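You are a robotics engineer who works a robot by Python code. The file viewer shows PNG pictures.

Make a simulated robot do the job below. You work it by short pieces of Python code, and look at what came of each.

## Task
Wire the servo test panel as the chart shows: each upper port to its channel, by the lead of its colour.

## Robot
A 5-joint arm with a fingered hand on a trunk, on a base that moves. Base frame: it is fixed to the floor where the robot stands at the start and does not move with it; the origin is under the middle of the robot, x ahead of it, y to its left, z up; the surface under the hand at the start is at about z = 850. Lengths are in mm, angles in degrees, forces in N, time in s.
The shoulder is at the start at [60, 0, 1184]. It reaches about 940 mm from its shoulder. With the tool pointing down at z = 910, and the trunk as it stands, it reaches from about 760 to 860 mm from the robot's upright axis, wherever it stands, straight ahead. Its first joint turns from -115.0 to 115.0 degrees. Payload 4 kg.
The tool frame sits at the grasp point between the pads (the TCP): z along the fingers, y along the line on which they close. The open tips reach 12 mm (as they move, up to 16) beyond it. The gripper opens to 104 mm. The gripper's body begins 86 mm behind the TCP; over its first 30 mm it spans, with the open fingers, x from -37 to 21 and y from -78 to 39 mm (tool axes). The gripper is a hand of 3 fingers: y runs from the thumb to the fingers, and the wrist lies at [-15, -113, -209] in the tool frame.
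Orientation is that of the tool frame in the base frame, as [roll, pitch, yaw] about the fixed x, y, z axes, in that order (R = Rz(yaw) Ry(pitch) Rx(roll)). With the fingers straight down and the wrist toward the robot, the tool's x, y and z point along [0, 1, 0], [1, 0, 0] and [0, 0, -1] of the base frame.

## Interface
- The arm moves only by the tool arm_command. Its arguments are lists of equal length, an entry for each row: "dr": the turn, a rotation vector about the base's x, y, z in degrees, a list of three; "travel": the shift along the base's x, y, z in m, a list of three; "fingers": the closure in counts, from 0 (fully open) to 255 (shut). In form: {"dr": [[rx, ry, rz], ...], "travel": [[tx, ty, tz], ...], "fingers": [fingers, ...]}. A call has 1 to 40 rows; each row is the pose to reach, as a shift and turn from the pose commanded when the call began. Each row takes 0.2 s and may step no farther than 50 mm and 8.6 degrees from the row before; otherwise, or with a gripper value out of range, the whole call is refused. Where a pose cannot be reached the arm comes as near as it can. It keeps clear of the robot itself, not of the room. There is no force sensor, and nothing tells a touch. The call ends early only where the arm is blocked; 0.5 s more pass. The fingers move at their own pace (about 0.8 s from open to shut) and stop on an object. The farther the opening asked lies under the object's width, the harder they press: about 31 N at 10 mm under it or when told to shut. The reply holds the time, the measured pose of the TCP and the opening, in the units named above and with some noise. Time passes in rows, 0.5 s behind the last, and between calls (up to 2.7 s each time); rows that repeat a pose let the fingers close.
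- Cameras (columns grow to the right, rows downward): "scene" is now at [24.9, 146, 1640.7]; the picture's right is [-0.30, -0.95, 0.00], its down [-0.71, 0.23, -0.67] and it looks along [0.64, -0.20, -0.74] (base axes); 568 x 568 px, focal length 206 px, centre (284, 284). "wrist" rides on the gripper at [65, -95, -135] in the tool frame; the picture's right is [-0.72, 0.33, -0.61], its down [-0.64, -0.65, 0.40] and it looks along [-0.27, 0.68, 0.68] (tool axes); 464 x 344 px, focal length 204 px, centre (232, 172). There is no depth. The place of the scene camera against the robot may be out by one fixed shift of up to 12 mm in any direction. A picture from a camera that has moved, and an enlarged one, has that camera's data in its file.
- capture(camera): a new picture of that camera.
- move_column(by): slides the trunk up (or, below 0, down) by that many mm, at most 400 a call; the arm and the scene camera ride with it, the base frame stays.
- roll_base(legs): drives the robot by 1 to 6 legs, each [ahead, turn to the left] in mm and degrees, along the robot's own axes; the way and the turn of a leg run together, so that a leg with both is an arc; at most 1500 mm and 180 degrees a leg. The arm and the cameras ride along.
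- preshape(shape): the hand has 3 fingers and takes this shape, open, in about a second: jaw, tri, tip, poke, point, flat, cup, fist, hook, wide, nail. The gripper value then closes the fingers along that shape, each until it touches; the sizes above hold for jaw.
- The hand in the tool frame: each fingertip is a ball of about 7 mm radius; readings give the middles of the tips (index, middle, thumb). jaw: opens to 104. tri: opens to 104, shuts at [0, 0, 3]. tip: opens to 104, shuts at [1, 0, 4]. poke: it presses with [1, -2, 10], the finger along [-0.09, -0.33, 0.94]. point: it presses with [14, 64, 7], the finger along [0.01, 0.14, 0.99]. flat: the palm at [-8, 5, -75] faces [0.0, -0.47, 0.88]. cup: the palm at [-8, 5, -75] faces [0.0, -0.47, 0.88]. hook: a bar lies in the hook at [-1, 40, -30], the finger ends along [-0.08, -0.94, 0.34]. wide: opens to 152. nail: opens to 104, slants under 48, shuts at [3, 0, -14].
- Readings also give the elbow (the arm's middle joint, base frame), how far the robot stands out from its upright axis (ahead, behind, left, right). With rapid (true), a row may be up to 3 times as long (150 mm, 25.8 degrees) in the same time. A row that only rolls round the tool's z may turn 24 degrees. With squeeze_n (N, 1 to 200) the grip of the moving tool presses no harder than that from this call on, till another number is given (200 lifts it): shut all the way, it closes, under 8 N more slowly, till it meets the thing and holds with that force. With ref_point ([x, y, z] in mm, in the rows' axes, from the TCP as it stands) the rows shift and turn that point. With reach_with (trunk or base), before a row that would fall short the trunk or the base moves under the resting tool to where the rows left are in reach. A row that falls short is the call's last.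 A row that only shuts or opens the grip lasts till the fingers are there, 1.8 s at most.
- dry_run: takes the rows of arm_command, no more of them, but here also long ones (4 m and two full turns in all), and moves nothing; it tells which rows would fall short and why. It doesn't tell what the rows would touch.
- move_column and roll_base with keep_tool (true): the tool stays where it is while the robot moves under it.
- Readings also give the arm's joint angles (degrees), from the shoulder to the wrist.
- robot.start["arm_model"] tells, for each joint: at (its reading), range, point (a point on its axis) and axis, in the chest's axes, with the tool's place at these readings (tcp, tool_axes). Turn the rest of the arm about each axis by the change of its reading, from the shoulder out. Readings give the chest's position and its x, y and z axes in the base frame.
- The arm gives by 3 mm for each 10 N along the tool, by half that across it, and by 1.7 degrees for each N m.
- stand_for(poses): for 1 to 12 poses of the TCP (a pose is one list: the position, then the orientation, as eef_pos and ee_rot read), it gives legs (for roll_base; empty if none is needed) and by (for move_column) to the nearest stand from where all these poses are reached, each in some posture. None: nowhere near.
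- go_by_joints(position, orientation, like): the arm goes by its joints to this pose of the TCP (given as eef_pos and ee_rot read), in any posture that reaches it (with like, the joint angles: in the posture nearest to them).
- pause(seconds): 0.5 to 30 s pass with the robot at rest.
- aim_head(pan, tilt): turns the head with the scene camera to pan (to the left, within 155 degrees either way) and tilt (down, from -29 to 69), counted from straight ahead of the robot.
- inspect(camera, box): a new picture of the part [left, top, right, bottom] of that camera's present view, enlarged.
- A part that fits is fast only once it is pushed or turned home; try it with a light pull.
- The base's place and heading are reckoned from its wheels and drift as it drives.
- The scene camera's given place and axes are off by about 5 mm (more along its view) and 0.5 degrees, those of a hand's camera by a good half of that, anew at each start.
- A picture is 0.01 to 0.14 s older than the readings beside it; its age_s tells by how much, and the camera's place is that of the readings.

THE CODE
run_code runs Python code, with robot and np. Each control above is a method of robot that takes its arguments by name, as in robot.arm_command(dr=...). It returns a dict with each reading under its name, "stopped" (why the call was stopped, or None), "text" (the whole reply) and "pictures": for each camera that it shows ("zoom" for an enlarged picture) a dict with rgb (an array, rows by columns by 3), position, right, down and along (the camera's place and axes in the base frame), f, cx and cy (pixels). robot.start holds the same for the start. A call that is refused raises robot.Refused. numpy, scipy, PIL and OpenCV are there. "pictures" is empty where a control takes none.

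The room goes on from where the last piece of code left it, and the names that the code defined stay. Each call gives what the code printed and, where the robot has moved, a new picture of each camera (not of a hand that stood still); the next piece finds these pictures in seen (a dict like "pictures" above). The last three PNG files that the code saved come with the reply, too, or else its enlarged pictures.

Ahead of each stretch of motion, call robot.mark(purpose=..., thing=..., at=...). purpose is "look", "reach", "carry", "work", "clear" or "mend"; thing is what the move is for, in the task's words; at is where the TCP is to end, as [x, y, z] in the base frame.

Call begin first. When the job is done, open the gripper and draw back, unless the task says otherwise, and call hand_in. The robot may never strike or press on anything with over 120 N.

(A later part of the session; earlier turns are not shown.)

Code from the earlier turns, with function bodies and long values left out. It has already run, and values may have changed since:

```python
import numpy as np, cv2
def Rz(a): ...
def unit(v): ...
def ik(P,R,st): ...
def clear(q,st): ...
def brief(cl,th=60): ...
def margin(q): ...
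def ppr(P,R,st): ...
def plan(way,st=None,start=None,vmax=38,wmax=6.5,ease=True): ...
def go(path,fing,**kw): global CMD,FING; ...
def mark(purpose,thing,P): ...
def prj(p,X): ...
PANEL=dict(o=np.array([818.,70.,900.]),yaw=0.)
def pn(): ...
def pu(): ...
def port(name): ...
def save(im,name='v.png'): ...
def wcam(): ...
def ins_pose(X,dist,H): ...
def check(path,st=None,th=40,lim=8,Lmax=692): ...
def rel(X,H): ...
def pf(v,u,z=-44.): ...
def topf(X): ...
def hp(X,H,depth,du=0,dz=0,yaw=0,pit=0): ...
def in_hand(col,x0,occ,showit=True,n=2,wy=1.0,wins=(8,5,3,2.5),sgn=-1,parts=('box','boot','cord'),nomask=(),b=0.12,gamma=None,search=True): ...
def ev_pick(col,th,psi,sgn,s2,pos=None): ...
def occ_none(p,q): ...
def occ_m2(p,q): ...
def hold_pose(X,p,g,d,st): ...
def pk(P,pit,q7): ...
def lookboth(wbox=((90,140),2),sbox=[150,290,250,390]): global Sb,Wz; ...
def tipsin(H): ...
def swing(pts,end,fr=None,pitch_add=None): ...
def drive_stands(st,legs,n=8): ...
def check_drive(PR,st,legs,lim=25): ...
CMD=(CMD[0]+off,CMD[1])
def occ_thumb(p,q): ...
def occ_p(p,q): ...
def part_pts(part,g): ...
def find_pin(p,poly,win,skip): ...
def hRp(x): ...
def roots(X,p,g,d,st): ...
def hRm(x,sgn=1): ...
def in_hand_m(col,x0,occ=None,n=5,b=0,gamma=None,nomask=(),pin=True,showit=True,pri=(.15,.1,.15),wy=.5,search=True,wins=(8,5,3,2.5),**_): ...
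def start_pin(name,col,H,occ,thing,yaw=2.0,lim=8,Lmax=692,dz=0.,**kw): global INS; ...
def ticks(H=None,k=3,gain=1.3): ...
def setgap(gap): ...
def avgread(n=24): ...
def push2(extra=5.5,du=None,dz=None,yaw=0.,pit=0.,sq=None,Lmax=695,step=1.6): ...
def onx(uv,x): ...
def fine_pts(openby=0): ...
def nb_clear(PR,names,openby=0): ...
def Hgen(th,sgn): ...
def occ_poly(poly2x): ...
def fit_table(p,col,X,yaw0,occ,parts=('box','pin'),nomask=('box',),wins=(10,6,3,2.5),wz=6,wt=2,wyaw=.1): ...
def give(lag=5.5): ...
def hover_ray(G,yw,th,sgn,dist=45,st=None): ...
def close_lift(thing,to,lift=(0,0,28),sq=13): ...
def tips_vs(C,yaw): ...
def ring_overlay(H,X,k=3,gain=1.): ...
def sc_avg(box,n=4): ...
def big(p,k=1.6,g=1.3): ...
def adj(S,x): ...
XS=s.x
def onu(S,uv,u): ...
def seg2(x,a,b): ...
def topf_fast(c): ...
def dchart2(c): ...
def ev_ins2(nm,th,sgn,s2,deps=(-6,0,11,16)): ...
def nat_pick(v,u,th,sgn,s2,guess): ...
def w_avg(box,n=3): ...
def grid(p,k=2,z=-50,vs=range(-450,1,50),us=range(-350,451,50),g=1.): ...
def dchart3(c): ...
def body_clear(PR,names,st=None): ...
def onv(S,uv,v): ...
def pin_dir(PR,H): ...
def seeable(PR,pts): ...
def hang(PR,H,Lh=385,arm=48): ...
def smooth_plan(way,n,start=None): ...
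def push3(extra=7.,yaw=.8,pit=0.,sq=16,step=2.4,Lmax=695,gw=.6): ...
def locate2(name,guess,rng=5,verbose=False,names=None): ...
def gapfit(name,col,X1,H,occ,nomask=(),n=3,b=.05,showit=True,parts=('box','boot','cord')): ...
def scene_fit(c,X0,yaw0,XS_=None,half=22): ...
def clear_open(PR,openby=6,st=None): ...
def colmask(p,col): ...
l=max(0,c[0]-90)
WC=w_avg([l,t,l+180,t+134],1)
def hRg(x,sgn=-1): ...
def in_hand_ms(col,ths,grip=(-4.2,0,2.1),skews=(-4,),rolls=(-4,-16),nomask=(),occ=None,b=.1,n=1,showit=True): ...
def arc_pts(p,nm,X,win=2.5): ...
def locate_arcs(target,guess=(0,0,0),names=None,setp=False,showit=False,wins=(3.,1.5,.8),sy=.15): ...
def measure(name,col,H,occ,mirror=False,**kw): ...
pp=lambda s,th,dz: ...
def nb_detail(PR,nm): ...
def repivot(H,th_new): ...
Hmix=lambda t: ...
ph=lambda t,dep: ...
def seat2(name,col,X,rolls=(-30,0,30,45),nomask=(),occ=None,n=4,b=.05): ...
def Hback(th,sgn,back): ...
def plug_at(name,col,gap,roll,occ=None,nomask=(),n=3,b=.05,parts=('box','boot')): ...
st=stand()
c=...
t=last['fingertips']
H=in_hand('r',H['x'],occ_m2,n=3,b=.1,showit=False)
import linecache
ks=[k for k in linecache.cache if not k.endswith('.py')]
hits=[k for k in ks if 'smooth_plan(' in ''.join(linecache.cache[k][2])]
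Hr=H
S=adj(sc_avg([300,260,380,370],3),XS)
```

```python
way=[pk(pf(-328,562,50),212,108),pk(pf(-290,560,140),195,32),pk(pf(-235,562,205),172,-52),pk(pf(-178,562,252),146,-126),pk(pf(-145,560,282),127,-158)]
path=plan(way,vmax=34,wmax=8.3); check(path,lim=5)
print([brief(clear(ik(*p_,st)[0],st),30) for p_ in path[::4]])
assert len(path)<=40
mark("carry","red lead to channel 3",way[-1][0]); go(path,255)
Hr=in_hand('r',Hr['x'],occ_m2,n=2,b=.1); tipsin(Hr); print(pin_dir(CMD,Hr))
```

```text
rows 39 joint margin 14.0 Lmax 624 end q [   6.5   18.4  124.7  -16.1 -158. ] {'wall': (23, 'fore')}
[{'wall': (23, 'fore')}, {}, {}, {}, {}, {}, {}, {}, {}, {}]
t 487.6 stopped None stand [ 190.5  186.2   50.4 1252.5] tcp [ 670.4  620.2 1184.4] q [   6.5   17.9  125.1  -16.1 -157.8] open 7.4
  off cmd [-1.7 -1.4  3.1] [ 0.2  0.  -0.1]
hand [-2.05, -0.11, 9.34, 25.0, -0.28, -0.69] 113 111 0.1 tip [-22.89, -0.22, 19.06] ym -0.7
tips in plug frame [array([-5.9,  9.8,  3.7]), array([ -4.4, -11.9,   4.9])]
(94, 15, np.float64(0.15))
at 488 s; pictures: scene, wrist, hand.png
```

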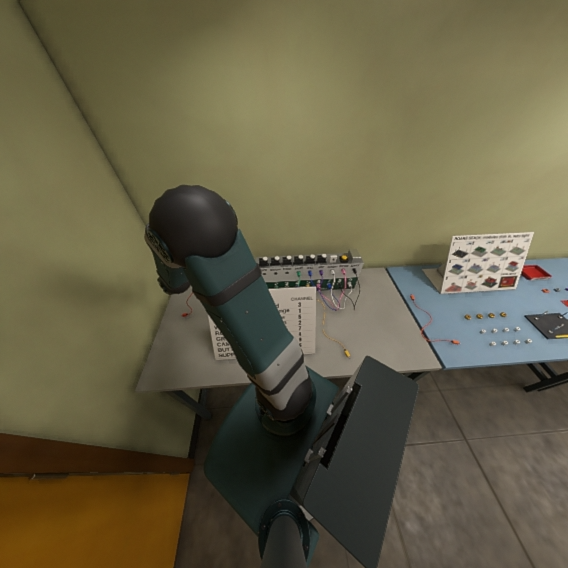

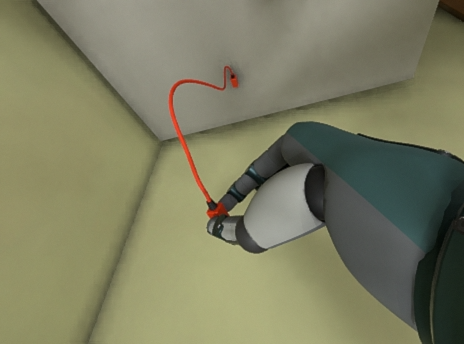

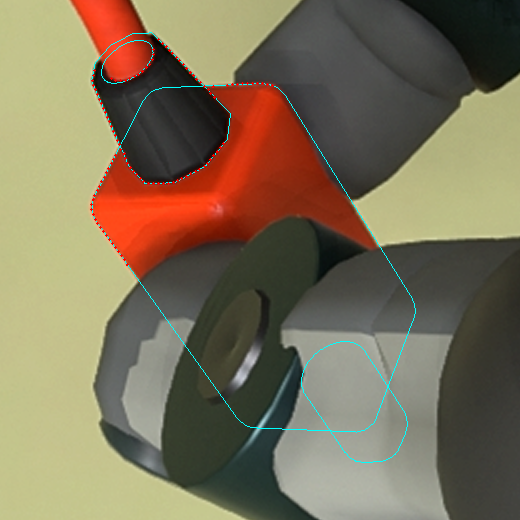

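```python
way=[pk(pf(-125,570,380),117,-164),pk(pf(-95,520,458),116,-164),pk(pf(-78,390,472),117,-164),pk(pf(-82,200,472),120,-163),pk(pf(-90,20,468),120,-163),pk(pf(-155,-78,440),120,-163),pk(pf(-216,-112,375),120,-163)]
print([pin_dir(w_,Hr) for w_ in way]); print([topf(hang(w_,Hr)).round(0).tolist() for w_ in way])
path=smooth_plan(way,37); check(path,lim=20); print(max(np.linalg.norm(a[0]-b[0]) for a,b in zip(path,path[1:])))
mark("carry","red lead to channel 3, its tail to the table right of the chart",way[-1][0]); go(path,255)
Hr=in_hand_ms('r',(22,28),rolls=(Hr['x'][5],),skews=(Hr['x'][4],))
c=prj(wcam(),pf(-265,-130,-30)); print(c); l=max(0,c[0]-90); t=max(0,c[1]-67); WC=w_avg([l,t,l+180,t+134],1); save(grid(WC,2.3),'a.png')
S=adj(sc_avg([300,275,380,370],1),XS); save(grid(S,1.3,vs=range(-400,1,50),us=range(-300,51,50),g=1.2),'s.png')
```

```text
[(100, 17, np.float64(-0.05)), (95, 18, np.float64(-0.06)), (82, 17, np.float64(-0.05)), (61, 16, np.float64(0.01)), (41, 16, np.float64(0.01)), (28, 16, np.float64(0.01)), (20, 16, np.float64(0.01))]
[[-115.0, 516.0, 3.0], [-90.0, 466.0, 81.0], [-84.0, 336.0, 95.0], [-108.0, 151.0, 96.0], [-132.0, -17.0, 92.0], [-204.0, -105.0, 64.0], [-268.0, -132.0, -1.0]]
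rows 37 joint margin -0.2 Lmax 421 end q [  84.2  -12.   147.2  -15.1 -161.3] {}
Traceback (most recent call last):
  File "code255", line 3, in <module>
    path=smooth_plan(way,37); check(path,lim=20); print(max(np.linalg.norm(a[0]-b[0]) for a,b in zip(path,path[1:])))
                              ~~~~~^^^^^^^^^^^^^
  File "code31", line 14, in check
    assert mm>1 and Lm<Lmax and min(v[0] for v in worst.values())>=lim, 'path check failed'
           ^^^^^^^^^^^^^^^^^^^^^^^^^^^^^^^^^^^^^^^^^^^^^^^^^^^^^^^^^^^
AssertionError: path check failed
at 488 s; pictures: none, as the robot has not moved
```

```python
print([(j['range']) for j in robot.start['arm_model']['joints']] if 'joints' in robot.start['arm_model'] else robot.start['arm_model'])
for p_ in path[::3]: q=ik(*p_,st)[0]; print(topf(p_[0]).round(0),q.round(0),round(margin(q),1))
```

```text
{'at': [33.44, -17.76, 0.0, 131.24, 0.0, 29.6, 0.76], 'range': [[-112.0, 112.0], [-18.0, 155.0], [0.0, 0.0], [2.0, 147.0], [0.0, 0.0], [-115.0, 115.0], [-172.0, 172.0]], 'point': [[60.0, -0.1, -99.9], [60.0, -0.1, 0.1], [34.1, 17.0, 97.0], [3.3, 37.4, 334.7], [102.6, -28.2, 323.7], [287.2, -150.1, 227.6], [322.2, -173.3, 171.7]], 'axis': [[0.0, 0.0001, -1.0], [0.5511, 0.8344, 0.0], [0.0, 0.0, 0.0], [0.5511, 0.8344, 0.0], [0.0, 0.0, 0.0], [0.5511, 0.8344, 0.0], [0.5012, -0.331, -0.7996]], 'slides': [False, False, False, False, False, False, False], 'tcp': [390.3, -199.6, 18.4], 'tool_axes': [[0.5599, 0.8285, 0.008], [0.8285, -0.5599, -0.0016], [0.0032, 0.0075, -1.0]]}
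[-145.  561.  285.] [   7.   18.  125.  -16. -158.] 13.7
[-140.  567.  314.] [   7.   16.  124.  -18. -161.] 11.3
[-126.  570.  375.] [   7.   12.  122.  -17. -164.] 8.0
[-99. 531. 452.] [  12.    4.  118.   -7. -164.] 8.0
[-81. 437. 470.] [  20.   -3.  123.   -3. -164.] 8.0
[-78. 341. 472.] [  29.   -9.  128.   -1. -164.] 8.2
[-81. 246. 472.] [  39.  -13.  131.    3. -163.] 4.6
[-83. 150. 472.] [  50.  -15.  132.    3. -163.] 3.1
[-87.  54. 469.] [  61.  -13.  131.    3. -163.] 4.7
[-115.  -35.  459.] [  71.  -12.  132.    1. -163.] 5.7
[-172.  -91.  427.] [  80.  -14.  139.   -5. -162.] 4.1
[-205. -109.  389.] [  83.  -13.  145.  -12. -162.] 2.1
[-216. -112.  375.] [  84.  -12.  147.  -15. -161.] -0.1
at 488 s; pictures: none, as the robot has not moved
```

```python
way=[pk(pf(-125,570,380),114,-164),pk(pf(-95,520,458),112,-164),pk(pf(-78,390,472),113,-164),pk(pf(-80,200,472),116,-164),pk(pf(-88,20,468),119,-164),pk(pf(-152,-80,440),123,-163),pk(pf(-213,-114,375),128,-162)]
print([pin_dir(w_,Hr) for w_ in way]); print([topf(hang(w_,Hr)).round(0).tolist() for w_ in way])
path=smooth_plan(way,37); check(path,lim=20); print(max(np.linalg.norm(a[0]-b[0]) for a,b in zip(path,path[1:])))
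mark("carry","red lead to channel 3, its tail to the table right of the chart",way[-1][0]); go(path,255)
Hr=in_hand_ms('r',(22,28),rolls=(Hr['x'][5],),skews=(Hr['x'][4],))
c=prj(wcam(),pf(-265,-130,-30)); print(c); l=max(0,c[0]-90); t=max(0,c[1]-67); WC=w_avg([l,t,l+180,t+134],1); save(grid(WC,2.3),'a.png')
S=adj(sc_avg([300,275,380,370],1),XS); save(grid(S,1.3,vs=range(-400,1,50),us=range(-300,51,50),g=1.2),'s.png')
```

```text
[(101, 19, np.float64(-0.09)), (96, 20, np.float64(-0.12)), (84, 19, np.float64(-0.1)), (63, 18, np.float64(-0.06)), (42, 16, np.float64(-0.02)), (27, 14, np.float64(0.05)), (18, 12, np.float64(0.13))]
[[-115.0, 519.0, 2.0], [-89.0, 469.0, 79.0], [-83.0, 339.0, 93.0], [-104.0, 152.0, 95.0], [-129.0, -18.0, 92.0], [-203.0, -107.0, 65.0], [-271.0, -134.0, 2.0]]
rows 37 joint margin 3.4 Lmax 410 end q [  84.9  -12.6  141.9   -1.2 -161.7] {}
32.98205935275066
t 495.3 stopped None stand [ 190.6  186.2   50.4 1252.5] tcp [ 595.4  -54.  1274.3] q [  85.2  -12.8  141.6   -0.7 -161.6] open 5.2
  off cmd [-0.6 -2.5  0. ] [ 0.2 -0.  -0.2]
hand(ms) [-1.9, -0.4, 10.3, 25.7, -7.1, -2.9] 106 104 0.12
[240.6   7.1]
at 498 s; pictures: scene, wrist, hand.png, a.png, s.png
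```

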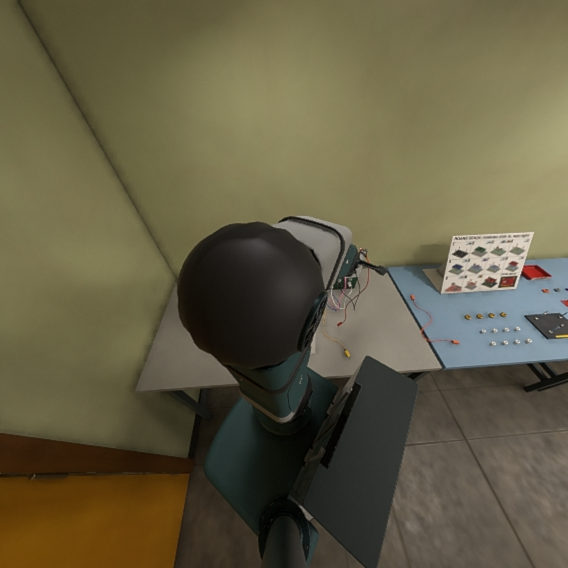

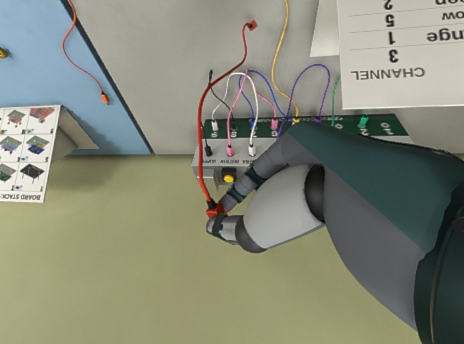

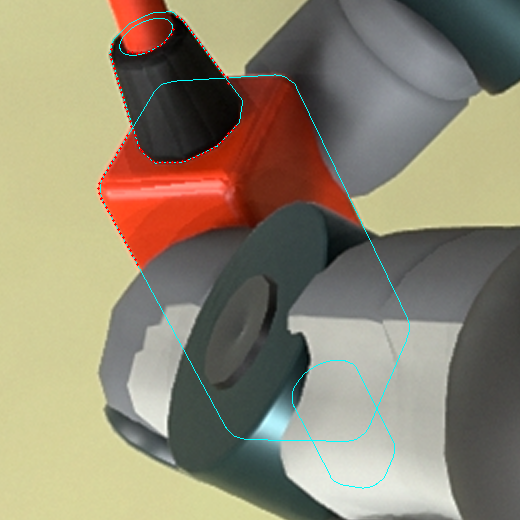

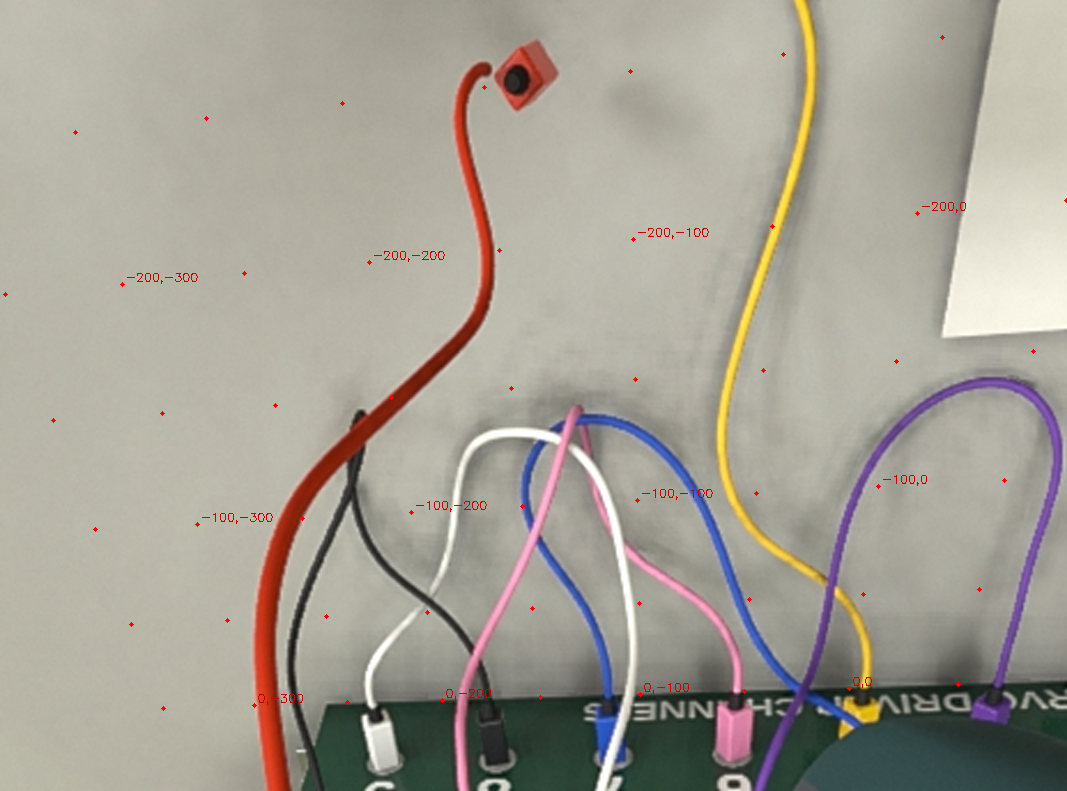

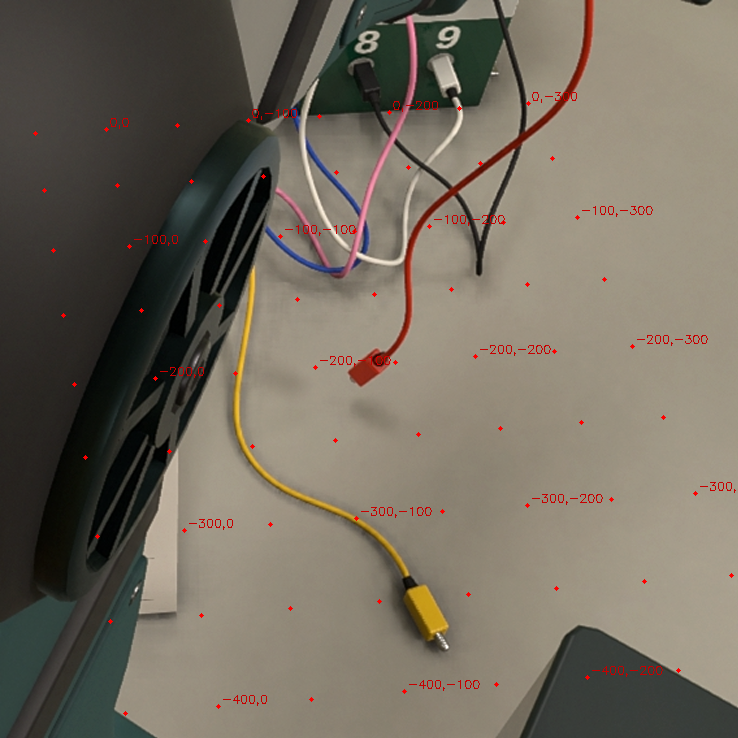

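```python
def tri(rays):
    A=np.zeros((3,3)); b=np.zeros(3)
    for o,d in rays: d=unit(d); M=np.eye(3)-np.outer(d,d); A+=M; b+=M@o
    return np.linalg.solve(A,b)
def ray_of(p,x,y): return p['position'], p['along']+p['right']*(x-p['cx'])/p['f']+p['down']*(y-p['cy'])/p['f']
X=tri([ray_of(WC,527/2.3,75/2.3),ray_of(S,367/1.3,368/1.3)]); print(topf(X), topf(CMD[0]))
WC2=w_avg([l,t,l+180,t+134],1); S2=adj(sc_avg([300,275,380,370],1),XS)
save(np.hstack([WC2['rgb'][:344],cv2.resize(S2['rgb'],(344,344))]),'a.png')
```

```text
[-262.6 -113.2   36.5] [-213. -114.  375.]
at 501 s; pictures: a.png
```

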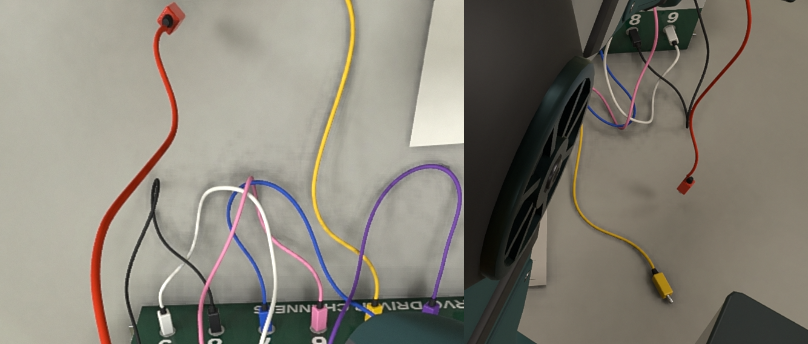

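```python
way=[pk(pf(-216,-124,328),132,-158),pk(pf(-206,-96,292),137,-152),pk(pf(-176,-56,264),141,-147),pk(pf(-122,-14,240),143,-144),pk(pf(-86,30,216),146,-139)]
path=plan(way,vmax=20,wmax=5); check(path,lim=20)
mark("carry","red lead to channel 3, its tail to the table right of the chart",way[-1][0]); go(path,255)
Hr=in_hand_ms('r',(22,26),rolls=(Hr['x'][5],),skews=(-3,))
S=adj(sc_avg([300,275,380,370],2),XS); save(grid(S,1.3,vs=range(-400,1,50),us=range(-300,51,50),g=1.2),'s.png')
```

```text
rows 17 joint margin 4.8 Lmax 372 end q [  62.5   16.5  127.9    1.7 -139. ] {'chart': (13, 'knuckle')}
Traceback (most recent call last):
  File "code259", line 2, in <module>
    path=plan(way,vmax=20,wmax=5); check(path,lim=20)
                                   ~~~~~^^^^^^^^^^^^^
  File "code31", line 14, in check
    assert mm>1 and Lm<Lmax and min(v[0] for v in worst.values())>=lim, 'path check failed'
           ^^^^^^^^^^^^^^^^^^^^^^^^^^^^^^^^^^^^^^^^^^^^^^^^^^^^^^^^^^^
AssertionError: path check failed
at 501 s; pictures: none, as the robot has not moved
```

```python
way=[pk(pf(-216,-124,328),132,-158),pk(pf(-204,-98,294),138,-151),pk(pf(-168,-64,272),143,-146),pk(pf(-116,-22,248),145,-143),pk(pf(-80,30,218),147,-138)]
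path=plan(way,vmax=20,wmax=5); check(path,lim=20)
mark("carry","red lead to channel 3, its tail to the table right of the chart",way[-1][0]); go(path,255)
Hr=in_hand_ms('r',(20,26),rolls=(Hr['x'][5],),skews=(-3,))
S=adj(sc_avg([300,275,380,370],2),XS); save(grid(S,1.3,vs=range(-400,1,50),us=range(-300,51,50),g=1.2),'s.png')
```

```text
rows 17 joint margin 4.8 Lmax 382 end q [  62.3   17.   125.9    4.1 -138. ] {'chart': (27, 'knuckle')}
t 505.4 stopped None stand [ 190.6  186.3   50.4 1252.5] tcp [ 728.7   89.5 1119.1] q [  62.5   16.6  125.9    4.6 -138. ] open 6.0
  off cmd [-2.1 -1.4  1.8] [-0.   0.1 -0.1]
hand(ms) [-2.2, -1.1, 10.1, 22.2, -4.0, -4.9] 129 127 0.19
at 506 s; pictures: scene, wrist, hand.png, s.png
```

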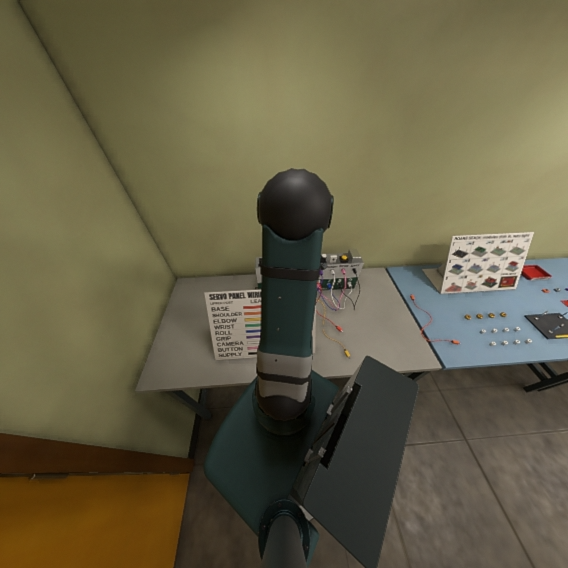

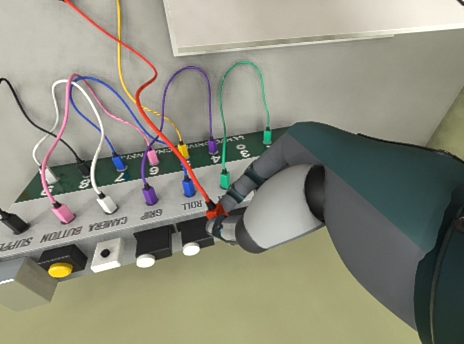

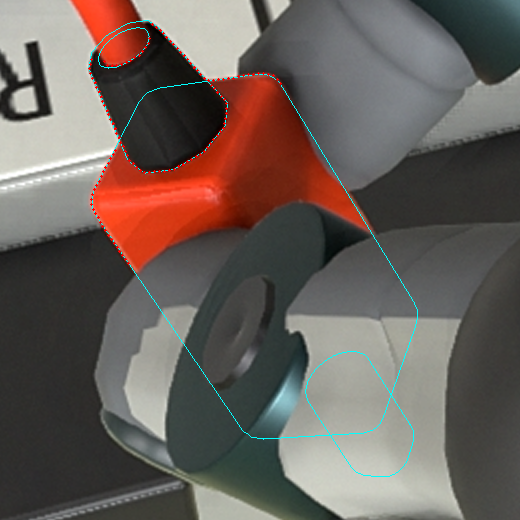

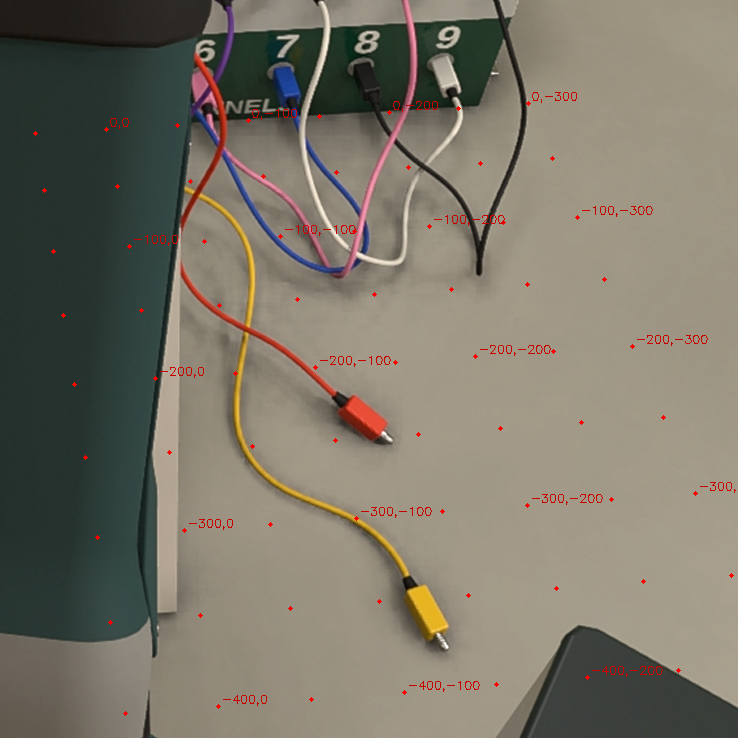

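```python
rt=scene_fit('r',pf(-242,-116),220); 
for pos in ((rt[0],rt[1]),(rt[0],235),((-260,-130),220),((-260,-130),235)):
    print(pos)
    for th in (24,30,36):
        print('  ',th,ev_pick('r',th,0,-1,st,pos),' | mirror',ev_pick('r',th,0,1,st,pos),'| psi+8',ev_pick('r',th,8,1,st,pos),'| psi-8',ev_pick('r',th,-8,1,st,pos))
for th in (28,32,36):
    H_=Hgen(th,1); PR=hp(port('U1'),H_,10); print(th,ev_ins2('U1',th,1,st),nb_clear(PR,['U2'],0),body_clear(PR,['U2']))
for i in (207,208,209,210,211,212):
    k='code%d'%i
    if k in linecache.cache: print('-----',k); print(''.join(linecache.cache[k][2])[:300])
```

```text
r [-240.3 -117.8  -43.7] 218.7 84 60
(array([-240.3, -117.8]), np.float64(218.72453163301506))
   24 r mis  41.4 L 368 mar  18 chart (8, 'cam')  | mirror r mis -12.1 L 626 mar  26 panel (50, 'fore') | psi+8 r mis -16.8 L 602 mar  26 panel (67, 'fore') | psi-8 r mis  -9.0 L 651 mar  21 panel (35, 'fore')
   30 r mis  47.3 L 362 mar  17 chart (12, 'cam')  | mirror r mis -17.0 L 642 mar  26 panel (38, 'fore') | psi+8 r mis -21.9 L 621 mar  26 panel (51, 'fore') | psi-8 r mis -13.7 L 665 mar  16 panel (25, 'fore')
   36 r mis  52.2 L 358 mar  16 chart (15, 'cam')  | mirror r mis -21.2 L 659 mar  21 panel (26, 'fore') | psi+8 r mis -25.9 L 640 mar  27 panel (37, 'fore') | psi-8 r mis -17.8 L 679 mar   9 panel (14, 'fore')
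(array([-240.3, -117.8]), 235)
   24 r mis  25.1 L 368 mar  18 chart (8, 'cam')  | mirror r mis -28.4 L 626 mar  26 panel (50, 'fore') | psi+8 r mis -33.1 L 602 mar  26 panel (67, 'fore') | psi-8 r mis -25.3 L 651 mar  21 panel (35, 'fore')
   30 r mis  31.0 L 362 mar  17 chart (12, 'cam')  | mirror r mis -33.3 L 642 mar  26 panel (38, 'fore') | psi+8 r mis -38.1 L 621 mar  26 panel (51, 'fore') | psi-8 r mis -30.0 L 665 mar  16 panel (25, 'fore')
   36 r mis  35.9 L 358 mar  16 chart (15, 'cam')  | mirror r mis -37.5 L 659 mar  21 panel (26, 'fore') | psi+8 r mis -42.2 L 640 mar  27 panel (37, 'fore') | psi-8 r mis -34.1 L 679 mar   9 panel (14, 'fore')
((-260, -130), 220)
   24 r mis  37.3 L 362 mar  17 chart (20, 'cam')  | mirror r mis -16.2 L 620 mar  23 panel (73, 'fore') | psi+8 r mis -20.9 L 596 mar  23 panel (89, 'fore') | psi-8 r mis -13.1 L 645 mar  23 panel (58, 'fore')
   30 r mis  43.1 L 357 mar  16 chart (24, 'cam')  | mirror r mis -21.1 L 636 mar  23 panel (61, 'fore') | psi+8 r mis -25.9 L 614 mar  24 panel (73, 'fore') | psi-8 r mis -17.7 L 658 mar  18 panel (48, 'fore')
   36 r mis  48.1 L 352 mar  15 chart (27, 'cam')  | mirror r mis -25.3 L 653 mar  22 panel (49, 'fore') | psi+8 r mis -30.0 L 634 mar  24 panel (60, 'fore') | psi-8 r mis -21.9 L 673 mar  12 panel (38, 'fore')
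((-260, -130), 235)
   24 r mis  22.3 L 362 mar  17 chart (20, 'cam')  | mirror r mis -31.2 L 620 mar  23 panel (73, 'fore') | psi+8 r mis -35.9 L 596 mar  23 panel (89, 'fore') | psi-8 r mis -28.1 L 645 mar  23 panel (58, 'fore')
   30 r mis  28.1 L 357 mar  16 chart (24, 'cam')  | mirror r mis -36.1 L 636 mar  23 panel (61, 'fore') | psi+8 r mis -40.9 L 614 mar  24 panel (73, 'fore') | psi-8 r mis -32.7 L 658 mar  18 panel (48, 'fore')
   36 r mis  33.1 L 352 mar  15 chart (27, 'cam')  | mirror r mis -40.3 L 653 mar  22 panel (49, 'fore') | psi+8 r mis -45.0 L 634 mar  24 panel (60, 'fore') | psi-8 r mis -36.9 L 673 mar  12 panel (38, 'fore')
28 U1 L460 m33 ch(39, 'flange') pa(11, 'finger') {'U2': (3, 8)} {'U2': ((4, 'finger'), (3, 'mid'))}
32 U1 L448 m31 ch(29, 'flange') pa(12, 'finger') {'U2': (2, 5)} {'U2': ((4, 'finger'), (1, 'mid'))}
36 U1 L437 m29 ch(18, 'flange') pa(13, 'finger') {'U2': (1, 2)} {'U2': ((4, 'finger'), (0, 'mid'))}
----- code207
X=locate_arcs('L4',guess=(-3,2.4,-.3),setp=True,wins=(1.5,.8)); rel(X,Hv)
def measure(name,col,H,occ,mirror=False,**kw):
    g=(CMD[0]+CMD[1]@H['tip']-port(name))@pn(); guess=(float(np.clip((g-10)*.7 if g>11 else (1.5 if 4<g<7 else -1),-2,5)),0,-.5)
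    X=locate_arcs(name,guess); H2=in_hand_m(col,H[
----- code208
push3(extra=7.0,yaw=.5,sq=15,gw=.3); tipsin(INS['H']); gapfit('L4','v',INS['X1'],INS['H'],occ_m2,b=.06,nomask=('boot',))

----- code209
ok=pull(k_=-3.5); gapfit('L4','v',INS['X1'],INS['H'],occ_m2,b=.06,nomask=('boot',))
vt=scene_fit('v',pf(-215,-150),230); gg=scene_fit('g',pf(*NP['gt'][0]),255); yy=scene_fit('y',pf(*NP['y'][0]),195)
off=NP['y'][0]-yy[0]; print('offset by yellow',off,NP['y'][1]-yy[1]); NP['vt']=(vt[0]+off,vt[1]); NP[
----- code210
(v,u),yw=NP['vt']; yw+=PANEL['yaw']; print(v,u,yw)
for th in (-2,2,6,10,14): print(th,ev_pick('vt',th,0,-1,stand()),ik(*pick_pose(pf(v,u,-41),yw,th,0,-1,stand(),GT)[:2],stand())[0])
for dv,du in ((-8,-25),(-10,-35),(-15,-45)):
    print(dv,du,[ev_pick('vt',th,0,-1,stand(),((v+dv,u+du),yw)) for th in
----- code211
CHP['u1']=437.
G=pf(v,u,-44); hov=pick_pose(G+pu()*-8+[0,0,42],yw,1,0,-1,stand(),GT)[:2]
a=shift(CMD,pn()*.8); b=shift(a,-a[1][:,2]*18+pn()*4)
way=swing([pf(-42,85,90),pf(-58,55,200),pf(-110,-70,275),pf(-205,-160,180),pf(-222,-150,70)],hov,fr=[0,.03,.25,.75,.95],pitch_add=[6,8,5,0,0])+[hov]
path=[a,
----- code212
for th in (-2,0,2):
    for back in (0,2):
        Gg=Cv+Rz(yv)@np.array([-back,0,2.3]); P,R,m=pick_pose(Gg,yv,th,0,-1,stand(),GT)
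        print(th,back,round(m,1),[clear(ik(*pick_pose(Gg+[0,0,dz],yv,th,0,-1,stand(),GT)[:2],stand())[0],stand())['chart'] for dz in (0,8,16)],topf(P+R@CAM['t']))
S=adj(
at 506 s; pictures: 2580_zoom.png, 2581_zoom.png, 2582_zoom.png
```

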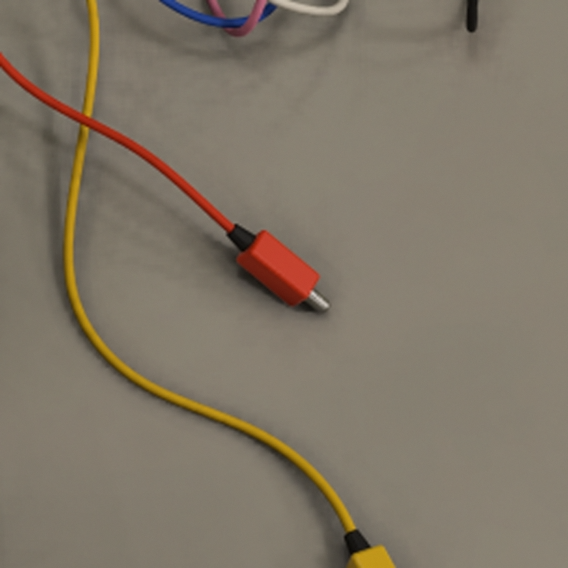

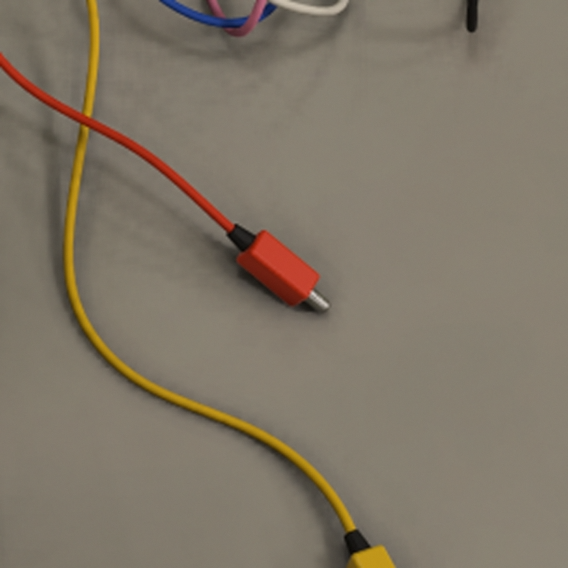

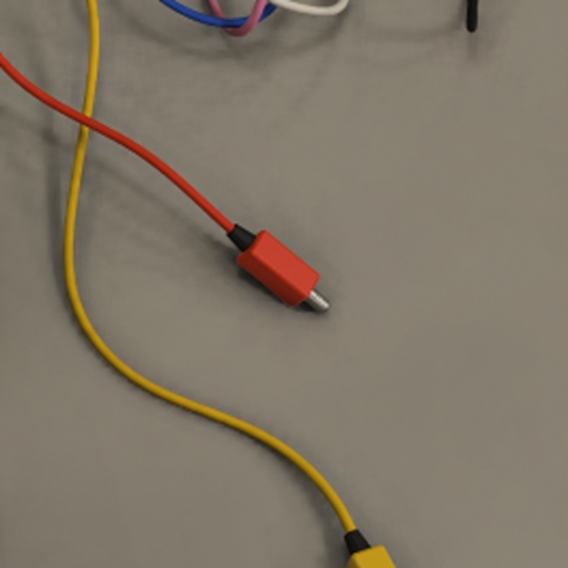

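```python
def ins_clear(nm,th,sgn,s2,nbs,openby=0):
    H_=Hgen(th,sgn); PR=hold_pose(port(nm)+pn()*10,pn(),H_['tip'],H_['d'],s2); y=Rz(-PANEL['yaw'])@PR[1][:,1]
    return '%s roll %.0f %s %s'%(ev_ins2(nm,th,sgn,s2),np.degrees(np.arctan2(y[2],y[1])),nb_clear(PR,nbs,openby),{k:(v[0][0],v[1][0]) for k,v in body_clear(PR,nbs,s2).items()})
for uu in (100,187,260,300):
    s2=(190,uu,50.4,1252); print('stand u',uu)
    for th in (22,28): print('   -x',th,ins_clear('U2',th,-1,s2,['U1']))
    for th in (22,28): print('   -x',th,ins_clear('L1',th,-1,s2,['U1']))
    print('   mir',ins_clear('U1',30,1,s2,['U2']))
    print('   mir',ins_clear('U2',30,1,s2,['U3']))
    print('   mir',ins_clear('U3',30,1,s2,['U4']))
    for pos in (((-235,500),140),((-250,520),140),((-270,480),150),((-210,530),130)):
        print('      ',pos,[ev_pick('o',th,0,-1,s2,pos) for th in (20,26)])
```

```text
stand u 100
   -x 22 U2 L516 m46 ch(37, 'cam') pa(8, 'mid') roll -35 {'U1': (8, 12)} {'U1': (8, 14)}
   -x 28 U2 L496 m41 ch(22, 'cam') pa(13, 'mid') roll -35 {'U1': (8, 10)} {'U1': (8, 12)}
   -x 22 L1 L542 m52 ch(40, 'fore') pa(8, 'mid') roll -33 {'U1': (29, 35)} {'U1': (1, 1)}
   -x 28 L1 L522 m48 ch(22, 'fore') pa(13, 'mid') roll -33 {'U1': (32, 36)} {'U1': (6, -1)}
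   mir U1 L462 m34 ch(33, 'flange') pa(12, 'finger') roll -134 {'U2': (0, 3)} {'U2': (2, -1)}
   mir U2 L455 m32 ch(33, 'flange') pa(12, 'finger') roll -137 {'U3': (2, 5)} {'U3': (3, 1)}
   mir U3 L452 m32 ch(34, 'flange') pa(12, 'finger') roll -139 {'U4': (4, 7)} {'U4': (4, 3)}
       ((-235, 500), 140) ["o mis  24.1 L 699 mar   5 chart (1, 'fore')", "o mis  29.3 L 711 mar   3 chart (-4, 'fore')"]
       ((-250, 520), 140) ["o mis  26.7 L 705 mar   5 chart (21, 'fore')", "o mis  31.9 L 717 mar   3 chart (16, 'fore')"]
       ((-270, 480), 150) ["o mis  15.7 L 663 mar  23 chart (15, 'palm')", "o mis  20.8 L 675 mar  18 chart (17, 'fore')"]
       ((-210, 530), 130) ["o mis  34.2 L 736 mar   5 chart (4, 'fore')", "o mis  39.4 L 748 mar   2 chart (-1, 'fore')"]
stand u 187
   -x 22 U2 L507 m44 ch(37, 'cam') pa(8, 'mid') roll -38 {'U1': (7, 9)} {'U1': (5, 11)}
   -x 28 U2 L486 m39 ch(23, 'cam') pa(13, 'mid') roll -39 {'U1': (6, 7)} {'U1': (4, 9)}
   -x 22 L1 L526 m48 ch(40, 'fore') pa(8, 'mid') roll -36 {'U1': (29, 35)} {'U1': (4, 3)}
   -x 28 L1 L507 m44 ch(23, 'fore') pa(13, 'mid') roll -37 {'U1': (32, 36)} {'U1': (8, 2)}
   mir U1 L454 m32 ch(34, 'flange') pa(12, 'finger') roll -138 {'U2': (3, 6)} {'U2': (4, 2)}
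   mir U2 L454 m32 ch(34, 'flange') pa(12, 'finger') roll -141 {'U3': (5, 8)} {'U3': (5, 4)}
   mir U3 L459 m33 ch(35, 'flange') pa(12, 'finger') roll -143 {'U4': (7, 11)} {'U4': (7, 6)}
       ((-235, 500), 140) ["o mis  17.3 L 638 mar  23 chart (30, 'fore')", "o mis  22.5 L 650 mar  25 chart (24, 'fore')"]
       ((-250, 520), 140) ["o mis  20.3 L 642 mar  23 chart (52, 'fore')", "o mis  25.4 L 654 mar  24 chart (43, 'fore')"]
       ((-270, 480), 150) ["o mis   8.5 L 601 mar  23 chart (12, 'knuckle')", "o mis  13.6 L 613 mar  31 chart (20, 'palm')"]
       ((-210, 530), 130) ["o mis  27.9 L 675 mar  20 chart (29, 'fore')", "o mis  33.1 L 687 mar  13 chart (19, 'fore')"]
stand u 260
   -x 22 U2 L507 m44 ch(37, 'cam') pa(8, 'mid') roll -40 {'U1': (5, 8)} {'U1': (3, 9)}
   -x 28 U2 L487 m39 ch(23, 'cam') pa(13, 'mid') roll -42 {'U1': (3, 5)} {'U1': (2, 6)}
   -x 22 L1 L520 m47 ch(40, 'fore') pa(8, 'mid') roll -38 {'U1': (29, 35)} {'U1': (6, 5)}
   -x 28 L1 L502 m43 ch(22, 'fore') pa(13, 'mid') roll -40 {'U1': (32, 36)} {'U1': (10, 5)}
   mir U1 L456 m33 ch(34, 'flange') pa(12, 'finger') roll -141 {'U2': (6, 9)} {'U2': (6, 4)}
   mir U2 L463 m34 ch(35, 'flange') pa(12, 'finger') roll -144 {'U3': (7, 11)} {'U3': (7, 7)}
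   mir U3 L474 m37 ch(35, 'flange') pa(12, 'finger') roll -146 {'U4': (9, 13)} {'U4': (9, 9)}
       ((-235, 500), 140) ["o mis  10.2 L 594 mar  23 chart (41, 'fore')", "o mis  15.3 L 606 mar  31 chart (36, 'fore')"]
       ((-250, 520), 140) ["o mis  13.5 L 594 mar  23 chart (50, 'knuckle')", "o mis  18.6 L 607 mar  31 chart (54, 'knuckle')"]
       ((-270, 480), 150) ["o mis   0.9 L 556 mar  23 chart (8, 'palm')", "o mis   5.8 L 568 mar  31 chart (16, 'palm')"]
       ((-210, 530), 130) ["o mis  21.4 L 630 mar  23 chart (54, 'fore')", "o mis  26.5 L 642 mar  27 chart (45, 'fore')"]
stand u 300
   -x 22 U2 L511 m45 ch(37, 'cam') pa(8, 'mid') roll -41 {'U1': (4, 6)} {'U1': (2, 8)}
   -x 28 U2 L490 m40 ch(23, 'cam') pa(13, 'mid') roll -43 {'U1': (2, 3)} {'U1': (0, 4)}
   -x 22 L1 L521 m47 ch(40, 'fore') pa(8, 'mid') roll -40 {'U1': (30, 35)} {'U1': (7, 7)}
   -x 28 L1 L503 m43 ch(21, 'fore') pa(13, 'mid') roll -41 {'U1': (32, 36)} {'U1': (12, 7)}
   mir U1 L461 m34 ch(35, 'flange') pa(12, 'finger') roll -143 {'U2': (7, 11)} {'U2': (7, 6)}
   mir U2 L471 m36 ch(35, 'flange') pa(12, 'finger') roll -146 {'U3': (8, 13)} {'U3': (8, 8)}
   mir U3 L485 m39 ch(35, 'flange') pa(12, 'finger') roll -148 {'U4': (10, 15)} {'U4': (10, 10)}
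       ((-235, 500), 140) ["o mis   5.7 L 573 mar  23 chart (42, 'palm')", "o mis  10.7 L 585 mar  31 chart (39, 'fore')"]
       ((-250, 520), 140) ["o mis   9.2 L 572 mar  23 chart (49, 'knuckle')", "o mis  14.2 L 584 mar  31 chart (52, 'knuckle')"]
       ((-270, 480), 150) ["o mis  -4.1 L 535 mar  23 chart (6, 'palm')", "o mis   0.8 L 547 mar  31 chart (13, 'palm')"]
       ((-210, 530), 130) ["o mis  17.3 L 608 mar  23 chart (63, 'fore')", "o mis  22.4 L 620 mar  31 chart (55, 'fore')"]
at 506 s; pictures: none, as the robot has not moved
```

```python
for uu in (260,300,340,380):
    s2=(190,uu,50.4,1252); print('stand u',uu)
    for pos in ((rt[0],219),(rt[0],235),((-232,-105),245)):
        print('   ',pos,[ev_pick('r',th,0,-1,s2,pos) for th in (16,22)],ev_pick('r',26,0,1,s2,pos))
    print('    yellow',[ev_pick('y',th,0,1,s2) for th in (28,34)])
    print('    ',ev_ins2('U1',22,-1,s2),ev_ins2('U2',22,-1,s2))
```

```text
stand u 260
    (array([-240.3, -117.8]), 219) ["r mis  25.4 L 419 mar  15 chart (-13, 'cam')", "r mis  32.4 L 413 mar  16 chart (-8, 'cam')"] r mis -21.1 L 679 mar  18 chart (48, 'fore')
    (array([-240.3, -117.8]), 235) ["r mis   9.4 L 419 mar  15 chart (-13, 'cam')", "r mis  16.4 L 413 mar  16 chart (-8, 'cam')"] r mis -37.1 L 679 mar  18 chart (48, 'fore')
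    ((-232, -105), 245) ["r mis   1.1 L 416 mar  17 chart (-17, 'cam')", "r mis   8.1 L 411 mar  18 chart (-11, 'cam')"] r mis -45.3 L 676 mar  19 chart (37, 'fore')
    yellow ["y mis  -8.4 L 613 mar   7 chart (91, 'knuckle')", "y mis -12.8 L 630 mar   8 chart (94, 'knuckle')"]
     U1 L507 m44 ch(37, 'cam') pa(8, 'mid') U2 L507 m44 ch(37, 'cam') pa(8, 'mid')
stand u 300
    (array([-240.3, -117.8]), 219) ["r mis  22.4 L 446 mar  12 chart (-19, 'cam')", "r mis  29.4 L 440 mar  13 chart (-14, 'cam')"] r mis -24.3 L 708 mar   4 chart (25, 'fore')
    (array([-240.3, -117.8]), 235) ["r mis   6.4 L 446 mar  12 chart (-19, 'cam')", "r mis  13.4 L 440 mar  13 chart (-14, 'cam')"] r mis -40.3 L 708 mar   4 chart (25, 'fore')
    ((-232, -105), 245) ["r mis  -2.0 L 442 mar  14 chart (-22, 'cam')", "r mis   5.0 L 436 mar  14 chart (-18, 'cam')"] r mis -48.7 L 704 mar   4 chart (13, 'fore')
    yellow ["y mis -11.3 L 646 mar   4 chart (93, 'knuckle')", "y mis -15.8 L 663 mar   5 chart (96, 'knuckle')"]
     U1 L507 m44 ch(37, 'cam') pa(8, 'mid') U2 L511 m45 ch(37, 'cam') pa(8, 'mid')
stand u 340
    (array([-240.3, -117.8]), 219) ["r mis  19.7 L 474 mar  10 chart (-22, 'cam')", "r mis  26.6 L 468 mar  10 chart (-21, 'cam')"] r mis -27.2 L 738 mar   3 chart (25, 'fore')
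    (array([-240.3, -117.8]), 235) ["r mis   3.7 L 474 mar  10 chart (-22, 'cam')", "r mis  10.6 L 468 mar  10 chart (-21, 'cam')"] r mis -43.2 L 738 mar   3 chart (25, 'fore')
    ((-232, -105), 245) ["r mis  -4.8 L 470 mar  11 chart (-20, 'cam')", "r mis   2.1 L 464 mar  12 chart (-22, 'cam')"] r mis -51.6 L 733 mar   4 chart (13, 'fore')
    yellow ["y mis -13.9 L 680 mar   2 chart (95, 'knuckle')", "y mis -18.3 L 696 mar   2 chart (97, 'knuckle')"]
     U1 L510 m45 ch(37, 'cam') pa(8, 'mid') U2 L517 m46 ch(37, 'cam') pa(8, 'mid')
stand u 380
    (array([-240.3, -117.8]), 219) ["r mis  17.3 L 504 mar   7 chart (-19, 'cam')", "r mis  24.2 L 498 mar   8 chart (-22, 'cam')"] r mis -29.7 L 768 mar   3 chart (19, 'fore')
    (array([-240.3, -117.8]), 235) ["r mis   1.3 L 504 mar   7 chart (-19, 'cam')", "r mis   8.2 L 498 mar   8 chart (-22, 'cam')"] r mis -45.7 L 768 mar   3 chart (19, 'fore')
    ((-232, -105), 245) ["r mis  -7.3 L 499 mar   9 chart (-15, 'cam')", "r mis  -0.4 L 493 mar   9 chart (-19, 'cam')"] r mis -54.3 L 763 mar   3 chart (7, 'fore')
    yellow ["y mis -16.1 L 714 mar  -0 chart (84, 'knuckle')", "y mis -20.5 L 731 mar  -0 chart (75, 'knuckle')"]
     U1 L515 m46 ch(38, 'cam') pa(8, 'mid') U2 L525 m46 ch(37, 'cam') pa(8, 'mid')
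at 506 s; pictures: none, as the robot has not moved
```

```python
Hr=in_hand('r',Hr['x'],occ_m2,n=3,b=.1,showit=False); tipsin(Hr)
X=port('L3'); end=ins_pose(X,9,Hr); above=ins_pose(X+pu()*6+[0,0,62],15,Hr)
way=swing([pf(-58,100,168)],above,fr=[.6])+[above,end]
path=plan(way,vmax=24,wmax=5); check(path,lim=8)
for PR in path[3:]: print(topf(PR[0]).round(0),nb_clear(PR,['L2','U4']),{k:(v[0][0],v[1][0]) for k,v in body_clear(PR,['L2','U4']).items()})
```

```text
hand [-2.14, -1.15, 10.1, 22.25, -4.08, -5.1] 127 125 0.22 tip [-23.38, -2.79, 18.78] ym -1.5
tips in plug frame [array([-5. , 10.1,  5.8]), array([ -4. , -13.1,   4.2])]
rows 13 joint margin 22.3 Lmax 503 end q [  52.3   52.3  100.1   12.6 -108.3] {'chart': (20, 'cam'), 'panel': (32, 'mid')}
[-61.  93. 179.] {'L2': (171, 173), 'U4': (74, 75)} {'L2': (171, 173), 'U4': (87, 86)}
[-56. 104. 160.] {'L2': (150, 152), 'U4': (65, 66)} {'L2': (150, 152), 'U4': (80, 79)}
[-52. 111. 139.] {'L2': (127, 130), 'U4': (56, 57)} {'L2': (129, 131), 'U4': (73, 73)}
[-50. 116. 117.] {'L2': (105, 108), 'U4': (47, 48)} {'L2': (107, 109), 'U4': (60, 61)}
[-47. 120.  95.] {'L2': (84, 86), 'U4': (45, 46)} {'L2': (85, 87), 'U4': (52, 52)}
[-44. 122.  73.] {'L2': (63, 65), 'U4': (48, 48)} {'L2': (64, 65), 'U4': (48, 48)}
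[-42. 122.  51.] {'L2': (44, 44), 'U4': (51, 50)} {'L2': (44, 44), 'U4': (51, 51)}
[-40. 120.  29.] {'L2': (27, 27), 'U4': (54, 52)} {'L2': (27, 27), 'U4': (55, 53)}
[-39. 118.  14.] {'L2': (19, 17), 'U4': (58, 55)} {'L2': (19, 17), 'U4': (59, 55)}
[-38. 116.   6.] {'L2': (16, 12), 'U4': (61, 57)} {'L2': (12, 12), 'U4': (59, 54)}
at 506 s; pictures: 2583_zoom.png, 2584_zoom.png, 2585_zoom.png
```

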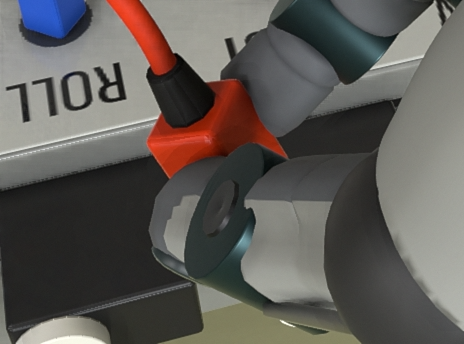

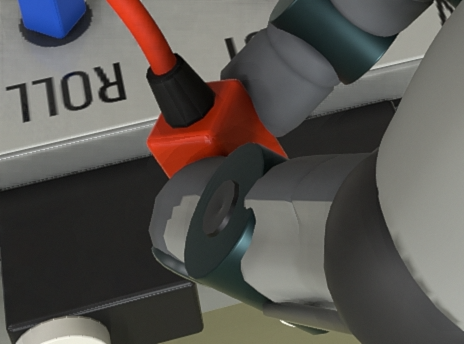

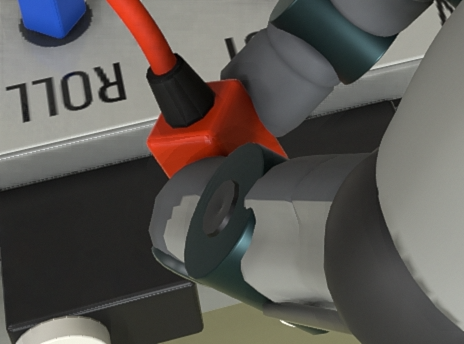

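```python
mark("carry","red plug to channel 3",end[0]); go(path,255)
X=locate_arcs('L3',(0,0,0),setp=True)
Hr=in_hand('r',Hr['x'],occ_m2,n=4,b=.1); rel(port('L3'),Hr); tipsin(Hr)
rt=scene_fit('r',pf(-240,-118),225)
```

```text
t 509.3 stopped None stand [ 190.7  186.2   50.4 1252.5] tcp [771.3 173.3 906.5] q [  52.6   52.   100.2   13.1 -108.6] open 5.5
  off cmd [-2.6 -3.2  1.2] [-0.   0.2  0. ]
arcs L3 {'L3': 47, 'L4': 73, 'L5': 76, 'U3': 40} [813.15, 170.53, 898.59, 0.02, -0.17, -0.83] moved [1.47, 0.6, -0.7] sd [0.18, 0.06, 0.17] inl 206/236
hand [-2.25, -0.96, 10.25, 23.56, -2.91, -4.12] 128 127 0.12 tip [-23.31, -2.12, 19.43] ym -1.5
tip rel socket [-10.32, -0.51, -0.22] dir err [0.0, -1.8]
tips in plug frame [array([-5. , 10.1,  5.6]), array([ -4.6, -13.1,   4.4])]
r [-247.2  -94.4  -43.7] 251.3 82 80
at 509 s; pictures: scene, wrist, hand.png
```

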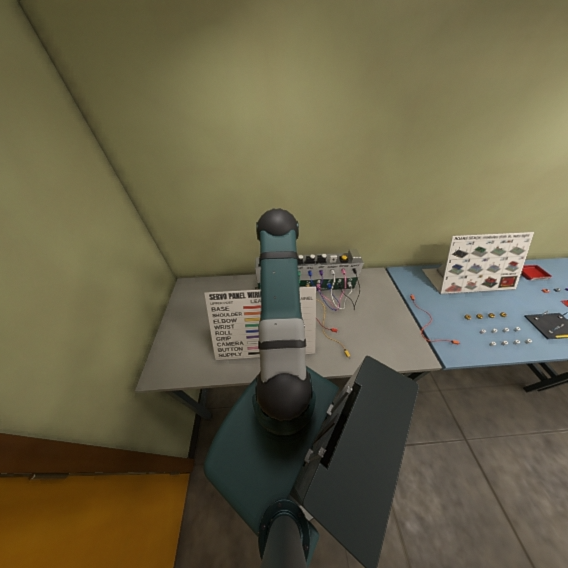

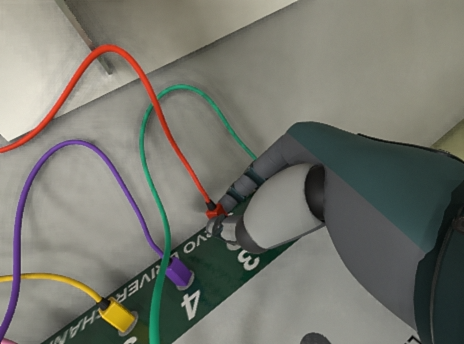

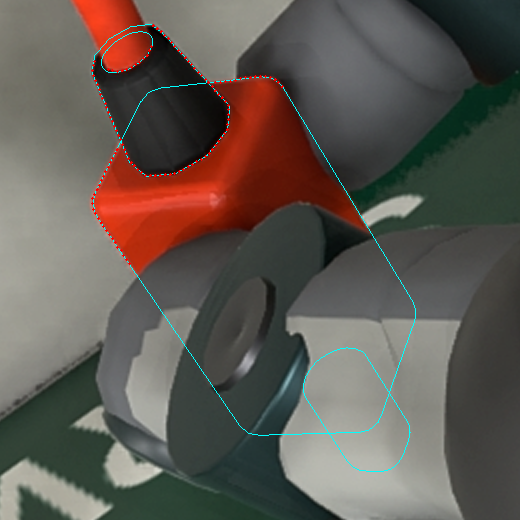

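```python
start_pin('L3','r',Hr,occ_m2,"red plug into channel 3",yaw=.3,lim=4,n=4,b=.1)
```

```text
rows 2 joint margin 47.0 Lmax 521 end q [  52.2   54.4   95.7   13.1 -108.5] {'panel': (10, 'mid'), 'servos': (21, 'flange')}
t 511.0 stopped None stand [ 190.1  186.2   50.4 1252.5] tcp [786.3 174.6 905.4] q [  52.3   53.2   98.2   12.1 -108.3] open 6.2
  off cmd [-4.2 -1.9  0.8] [ 0.1  0.1 -0.2]
arcs L3 {'L3': 9, 'L4': 74, 'L5': 71, 'U3': 55} [814.74, 168.57, 898.24, -0.14, 0.03, -0.72] moved [1.58, -1.96, -0.35] sd [0.2, 0.07, 0.18] inl 178/209
hand [-0.69, -1.55, 9.32, 25.89, -5.85, -0.67] 136 127 0.21 tip [-21.27, -3.89, 19.31] ym -1.0
tip rel socket [3.08, -0.07, 1.03] dir err [-3.4, 0.2]
  lag [ 1.6 -1.9 -0.4] tips [-0.1, 9.8, 4.0] [1.5, -12.5, 3.5]
at 511 s; pictures: scene, wrist, hand.png
```

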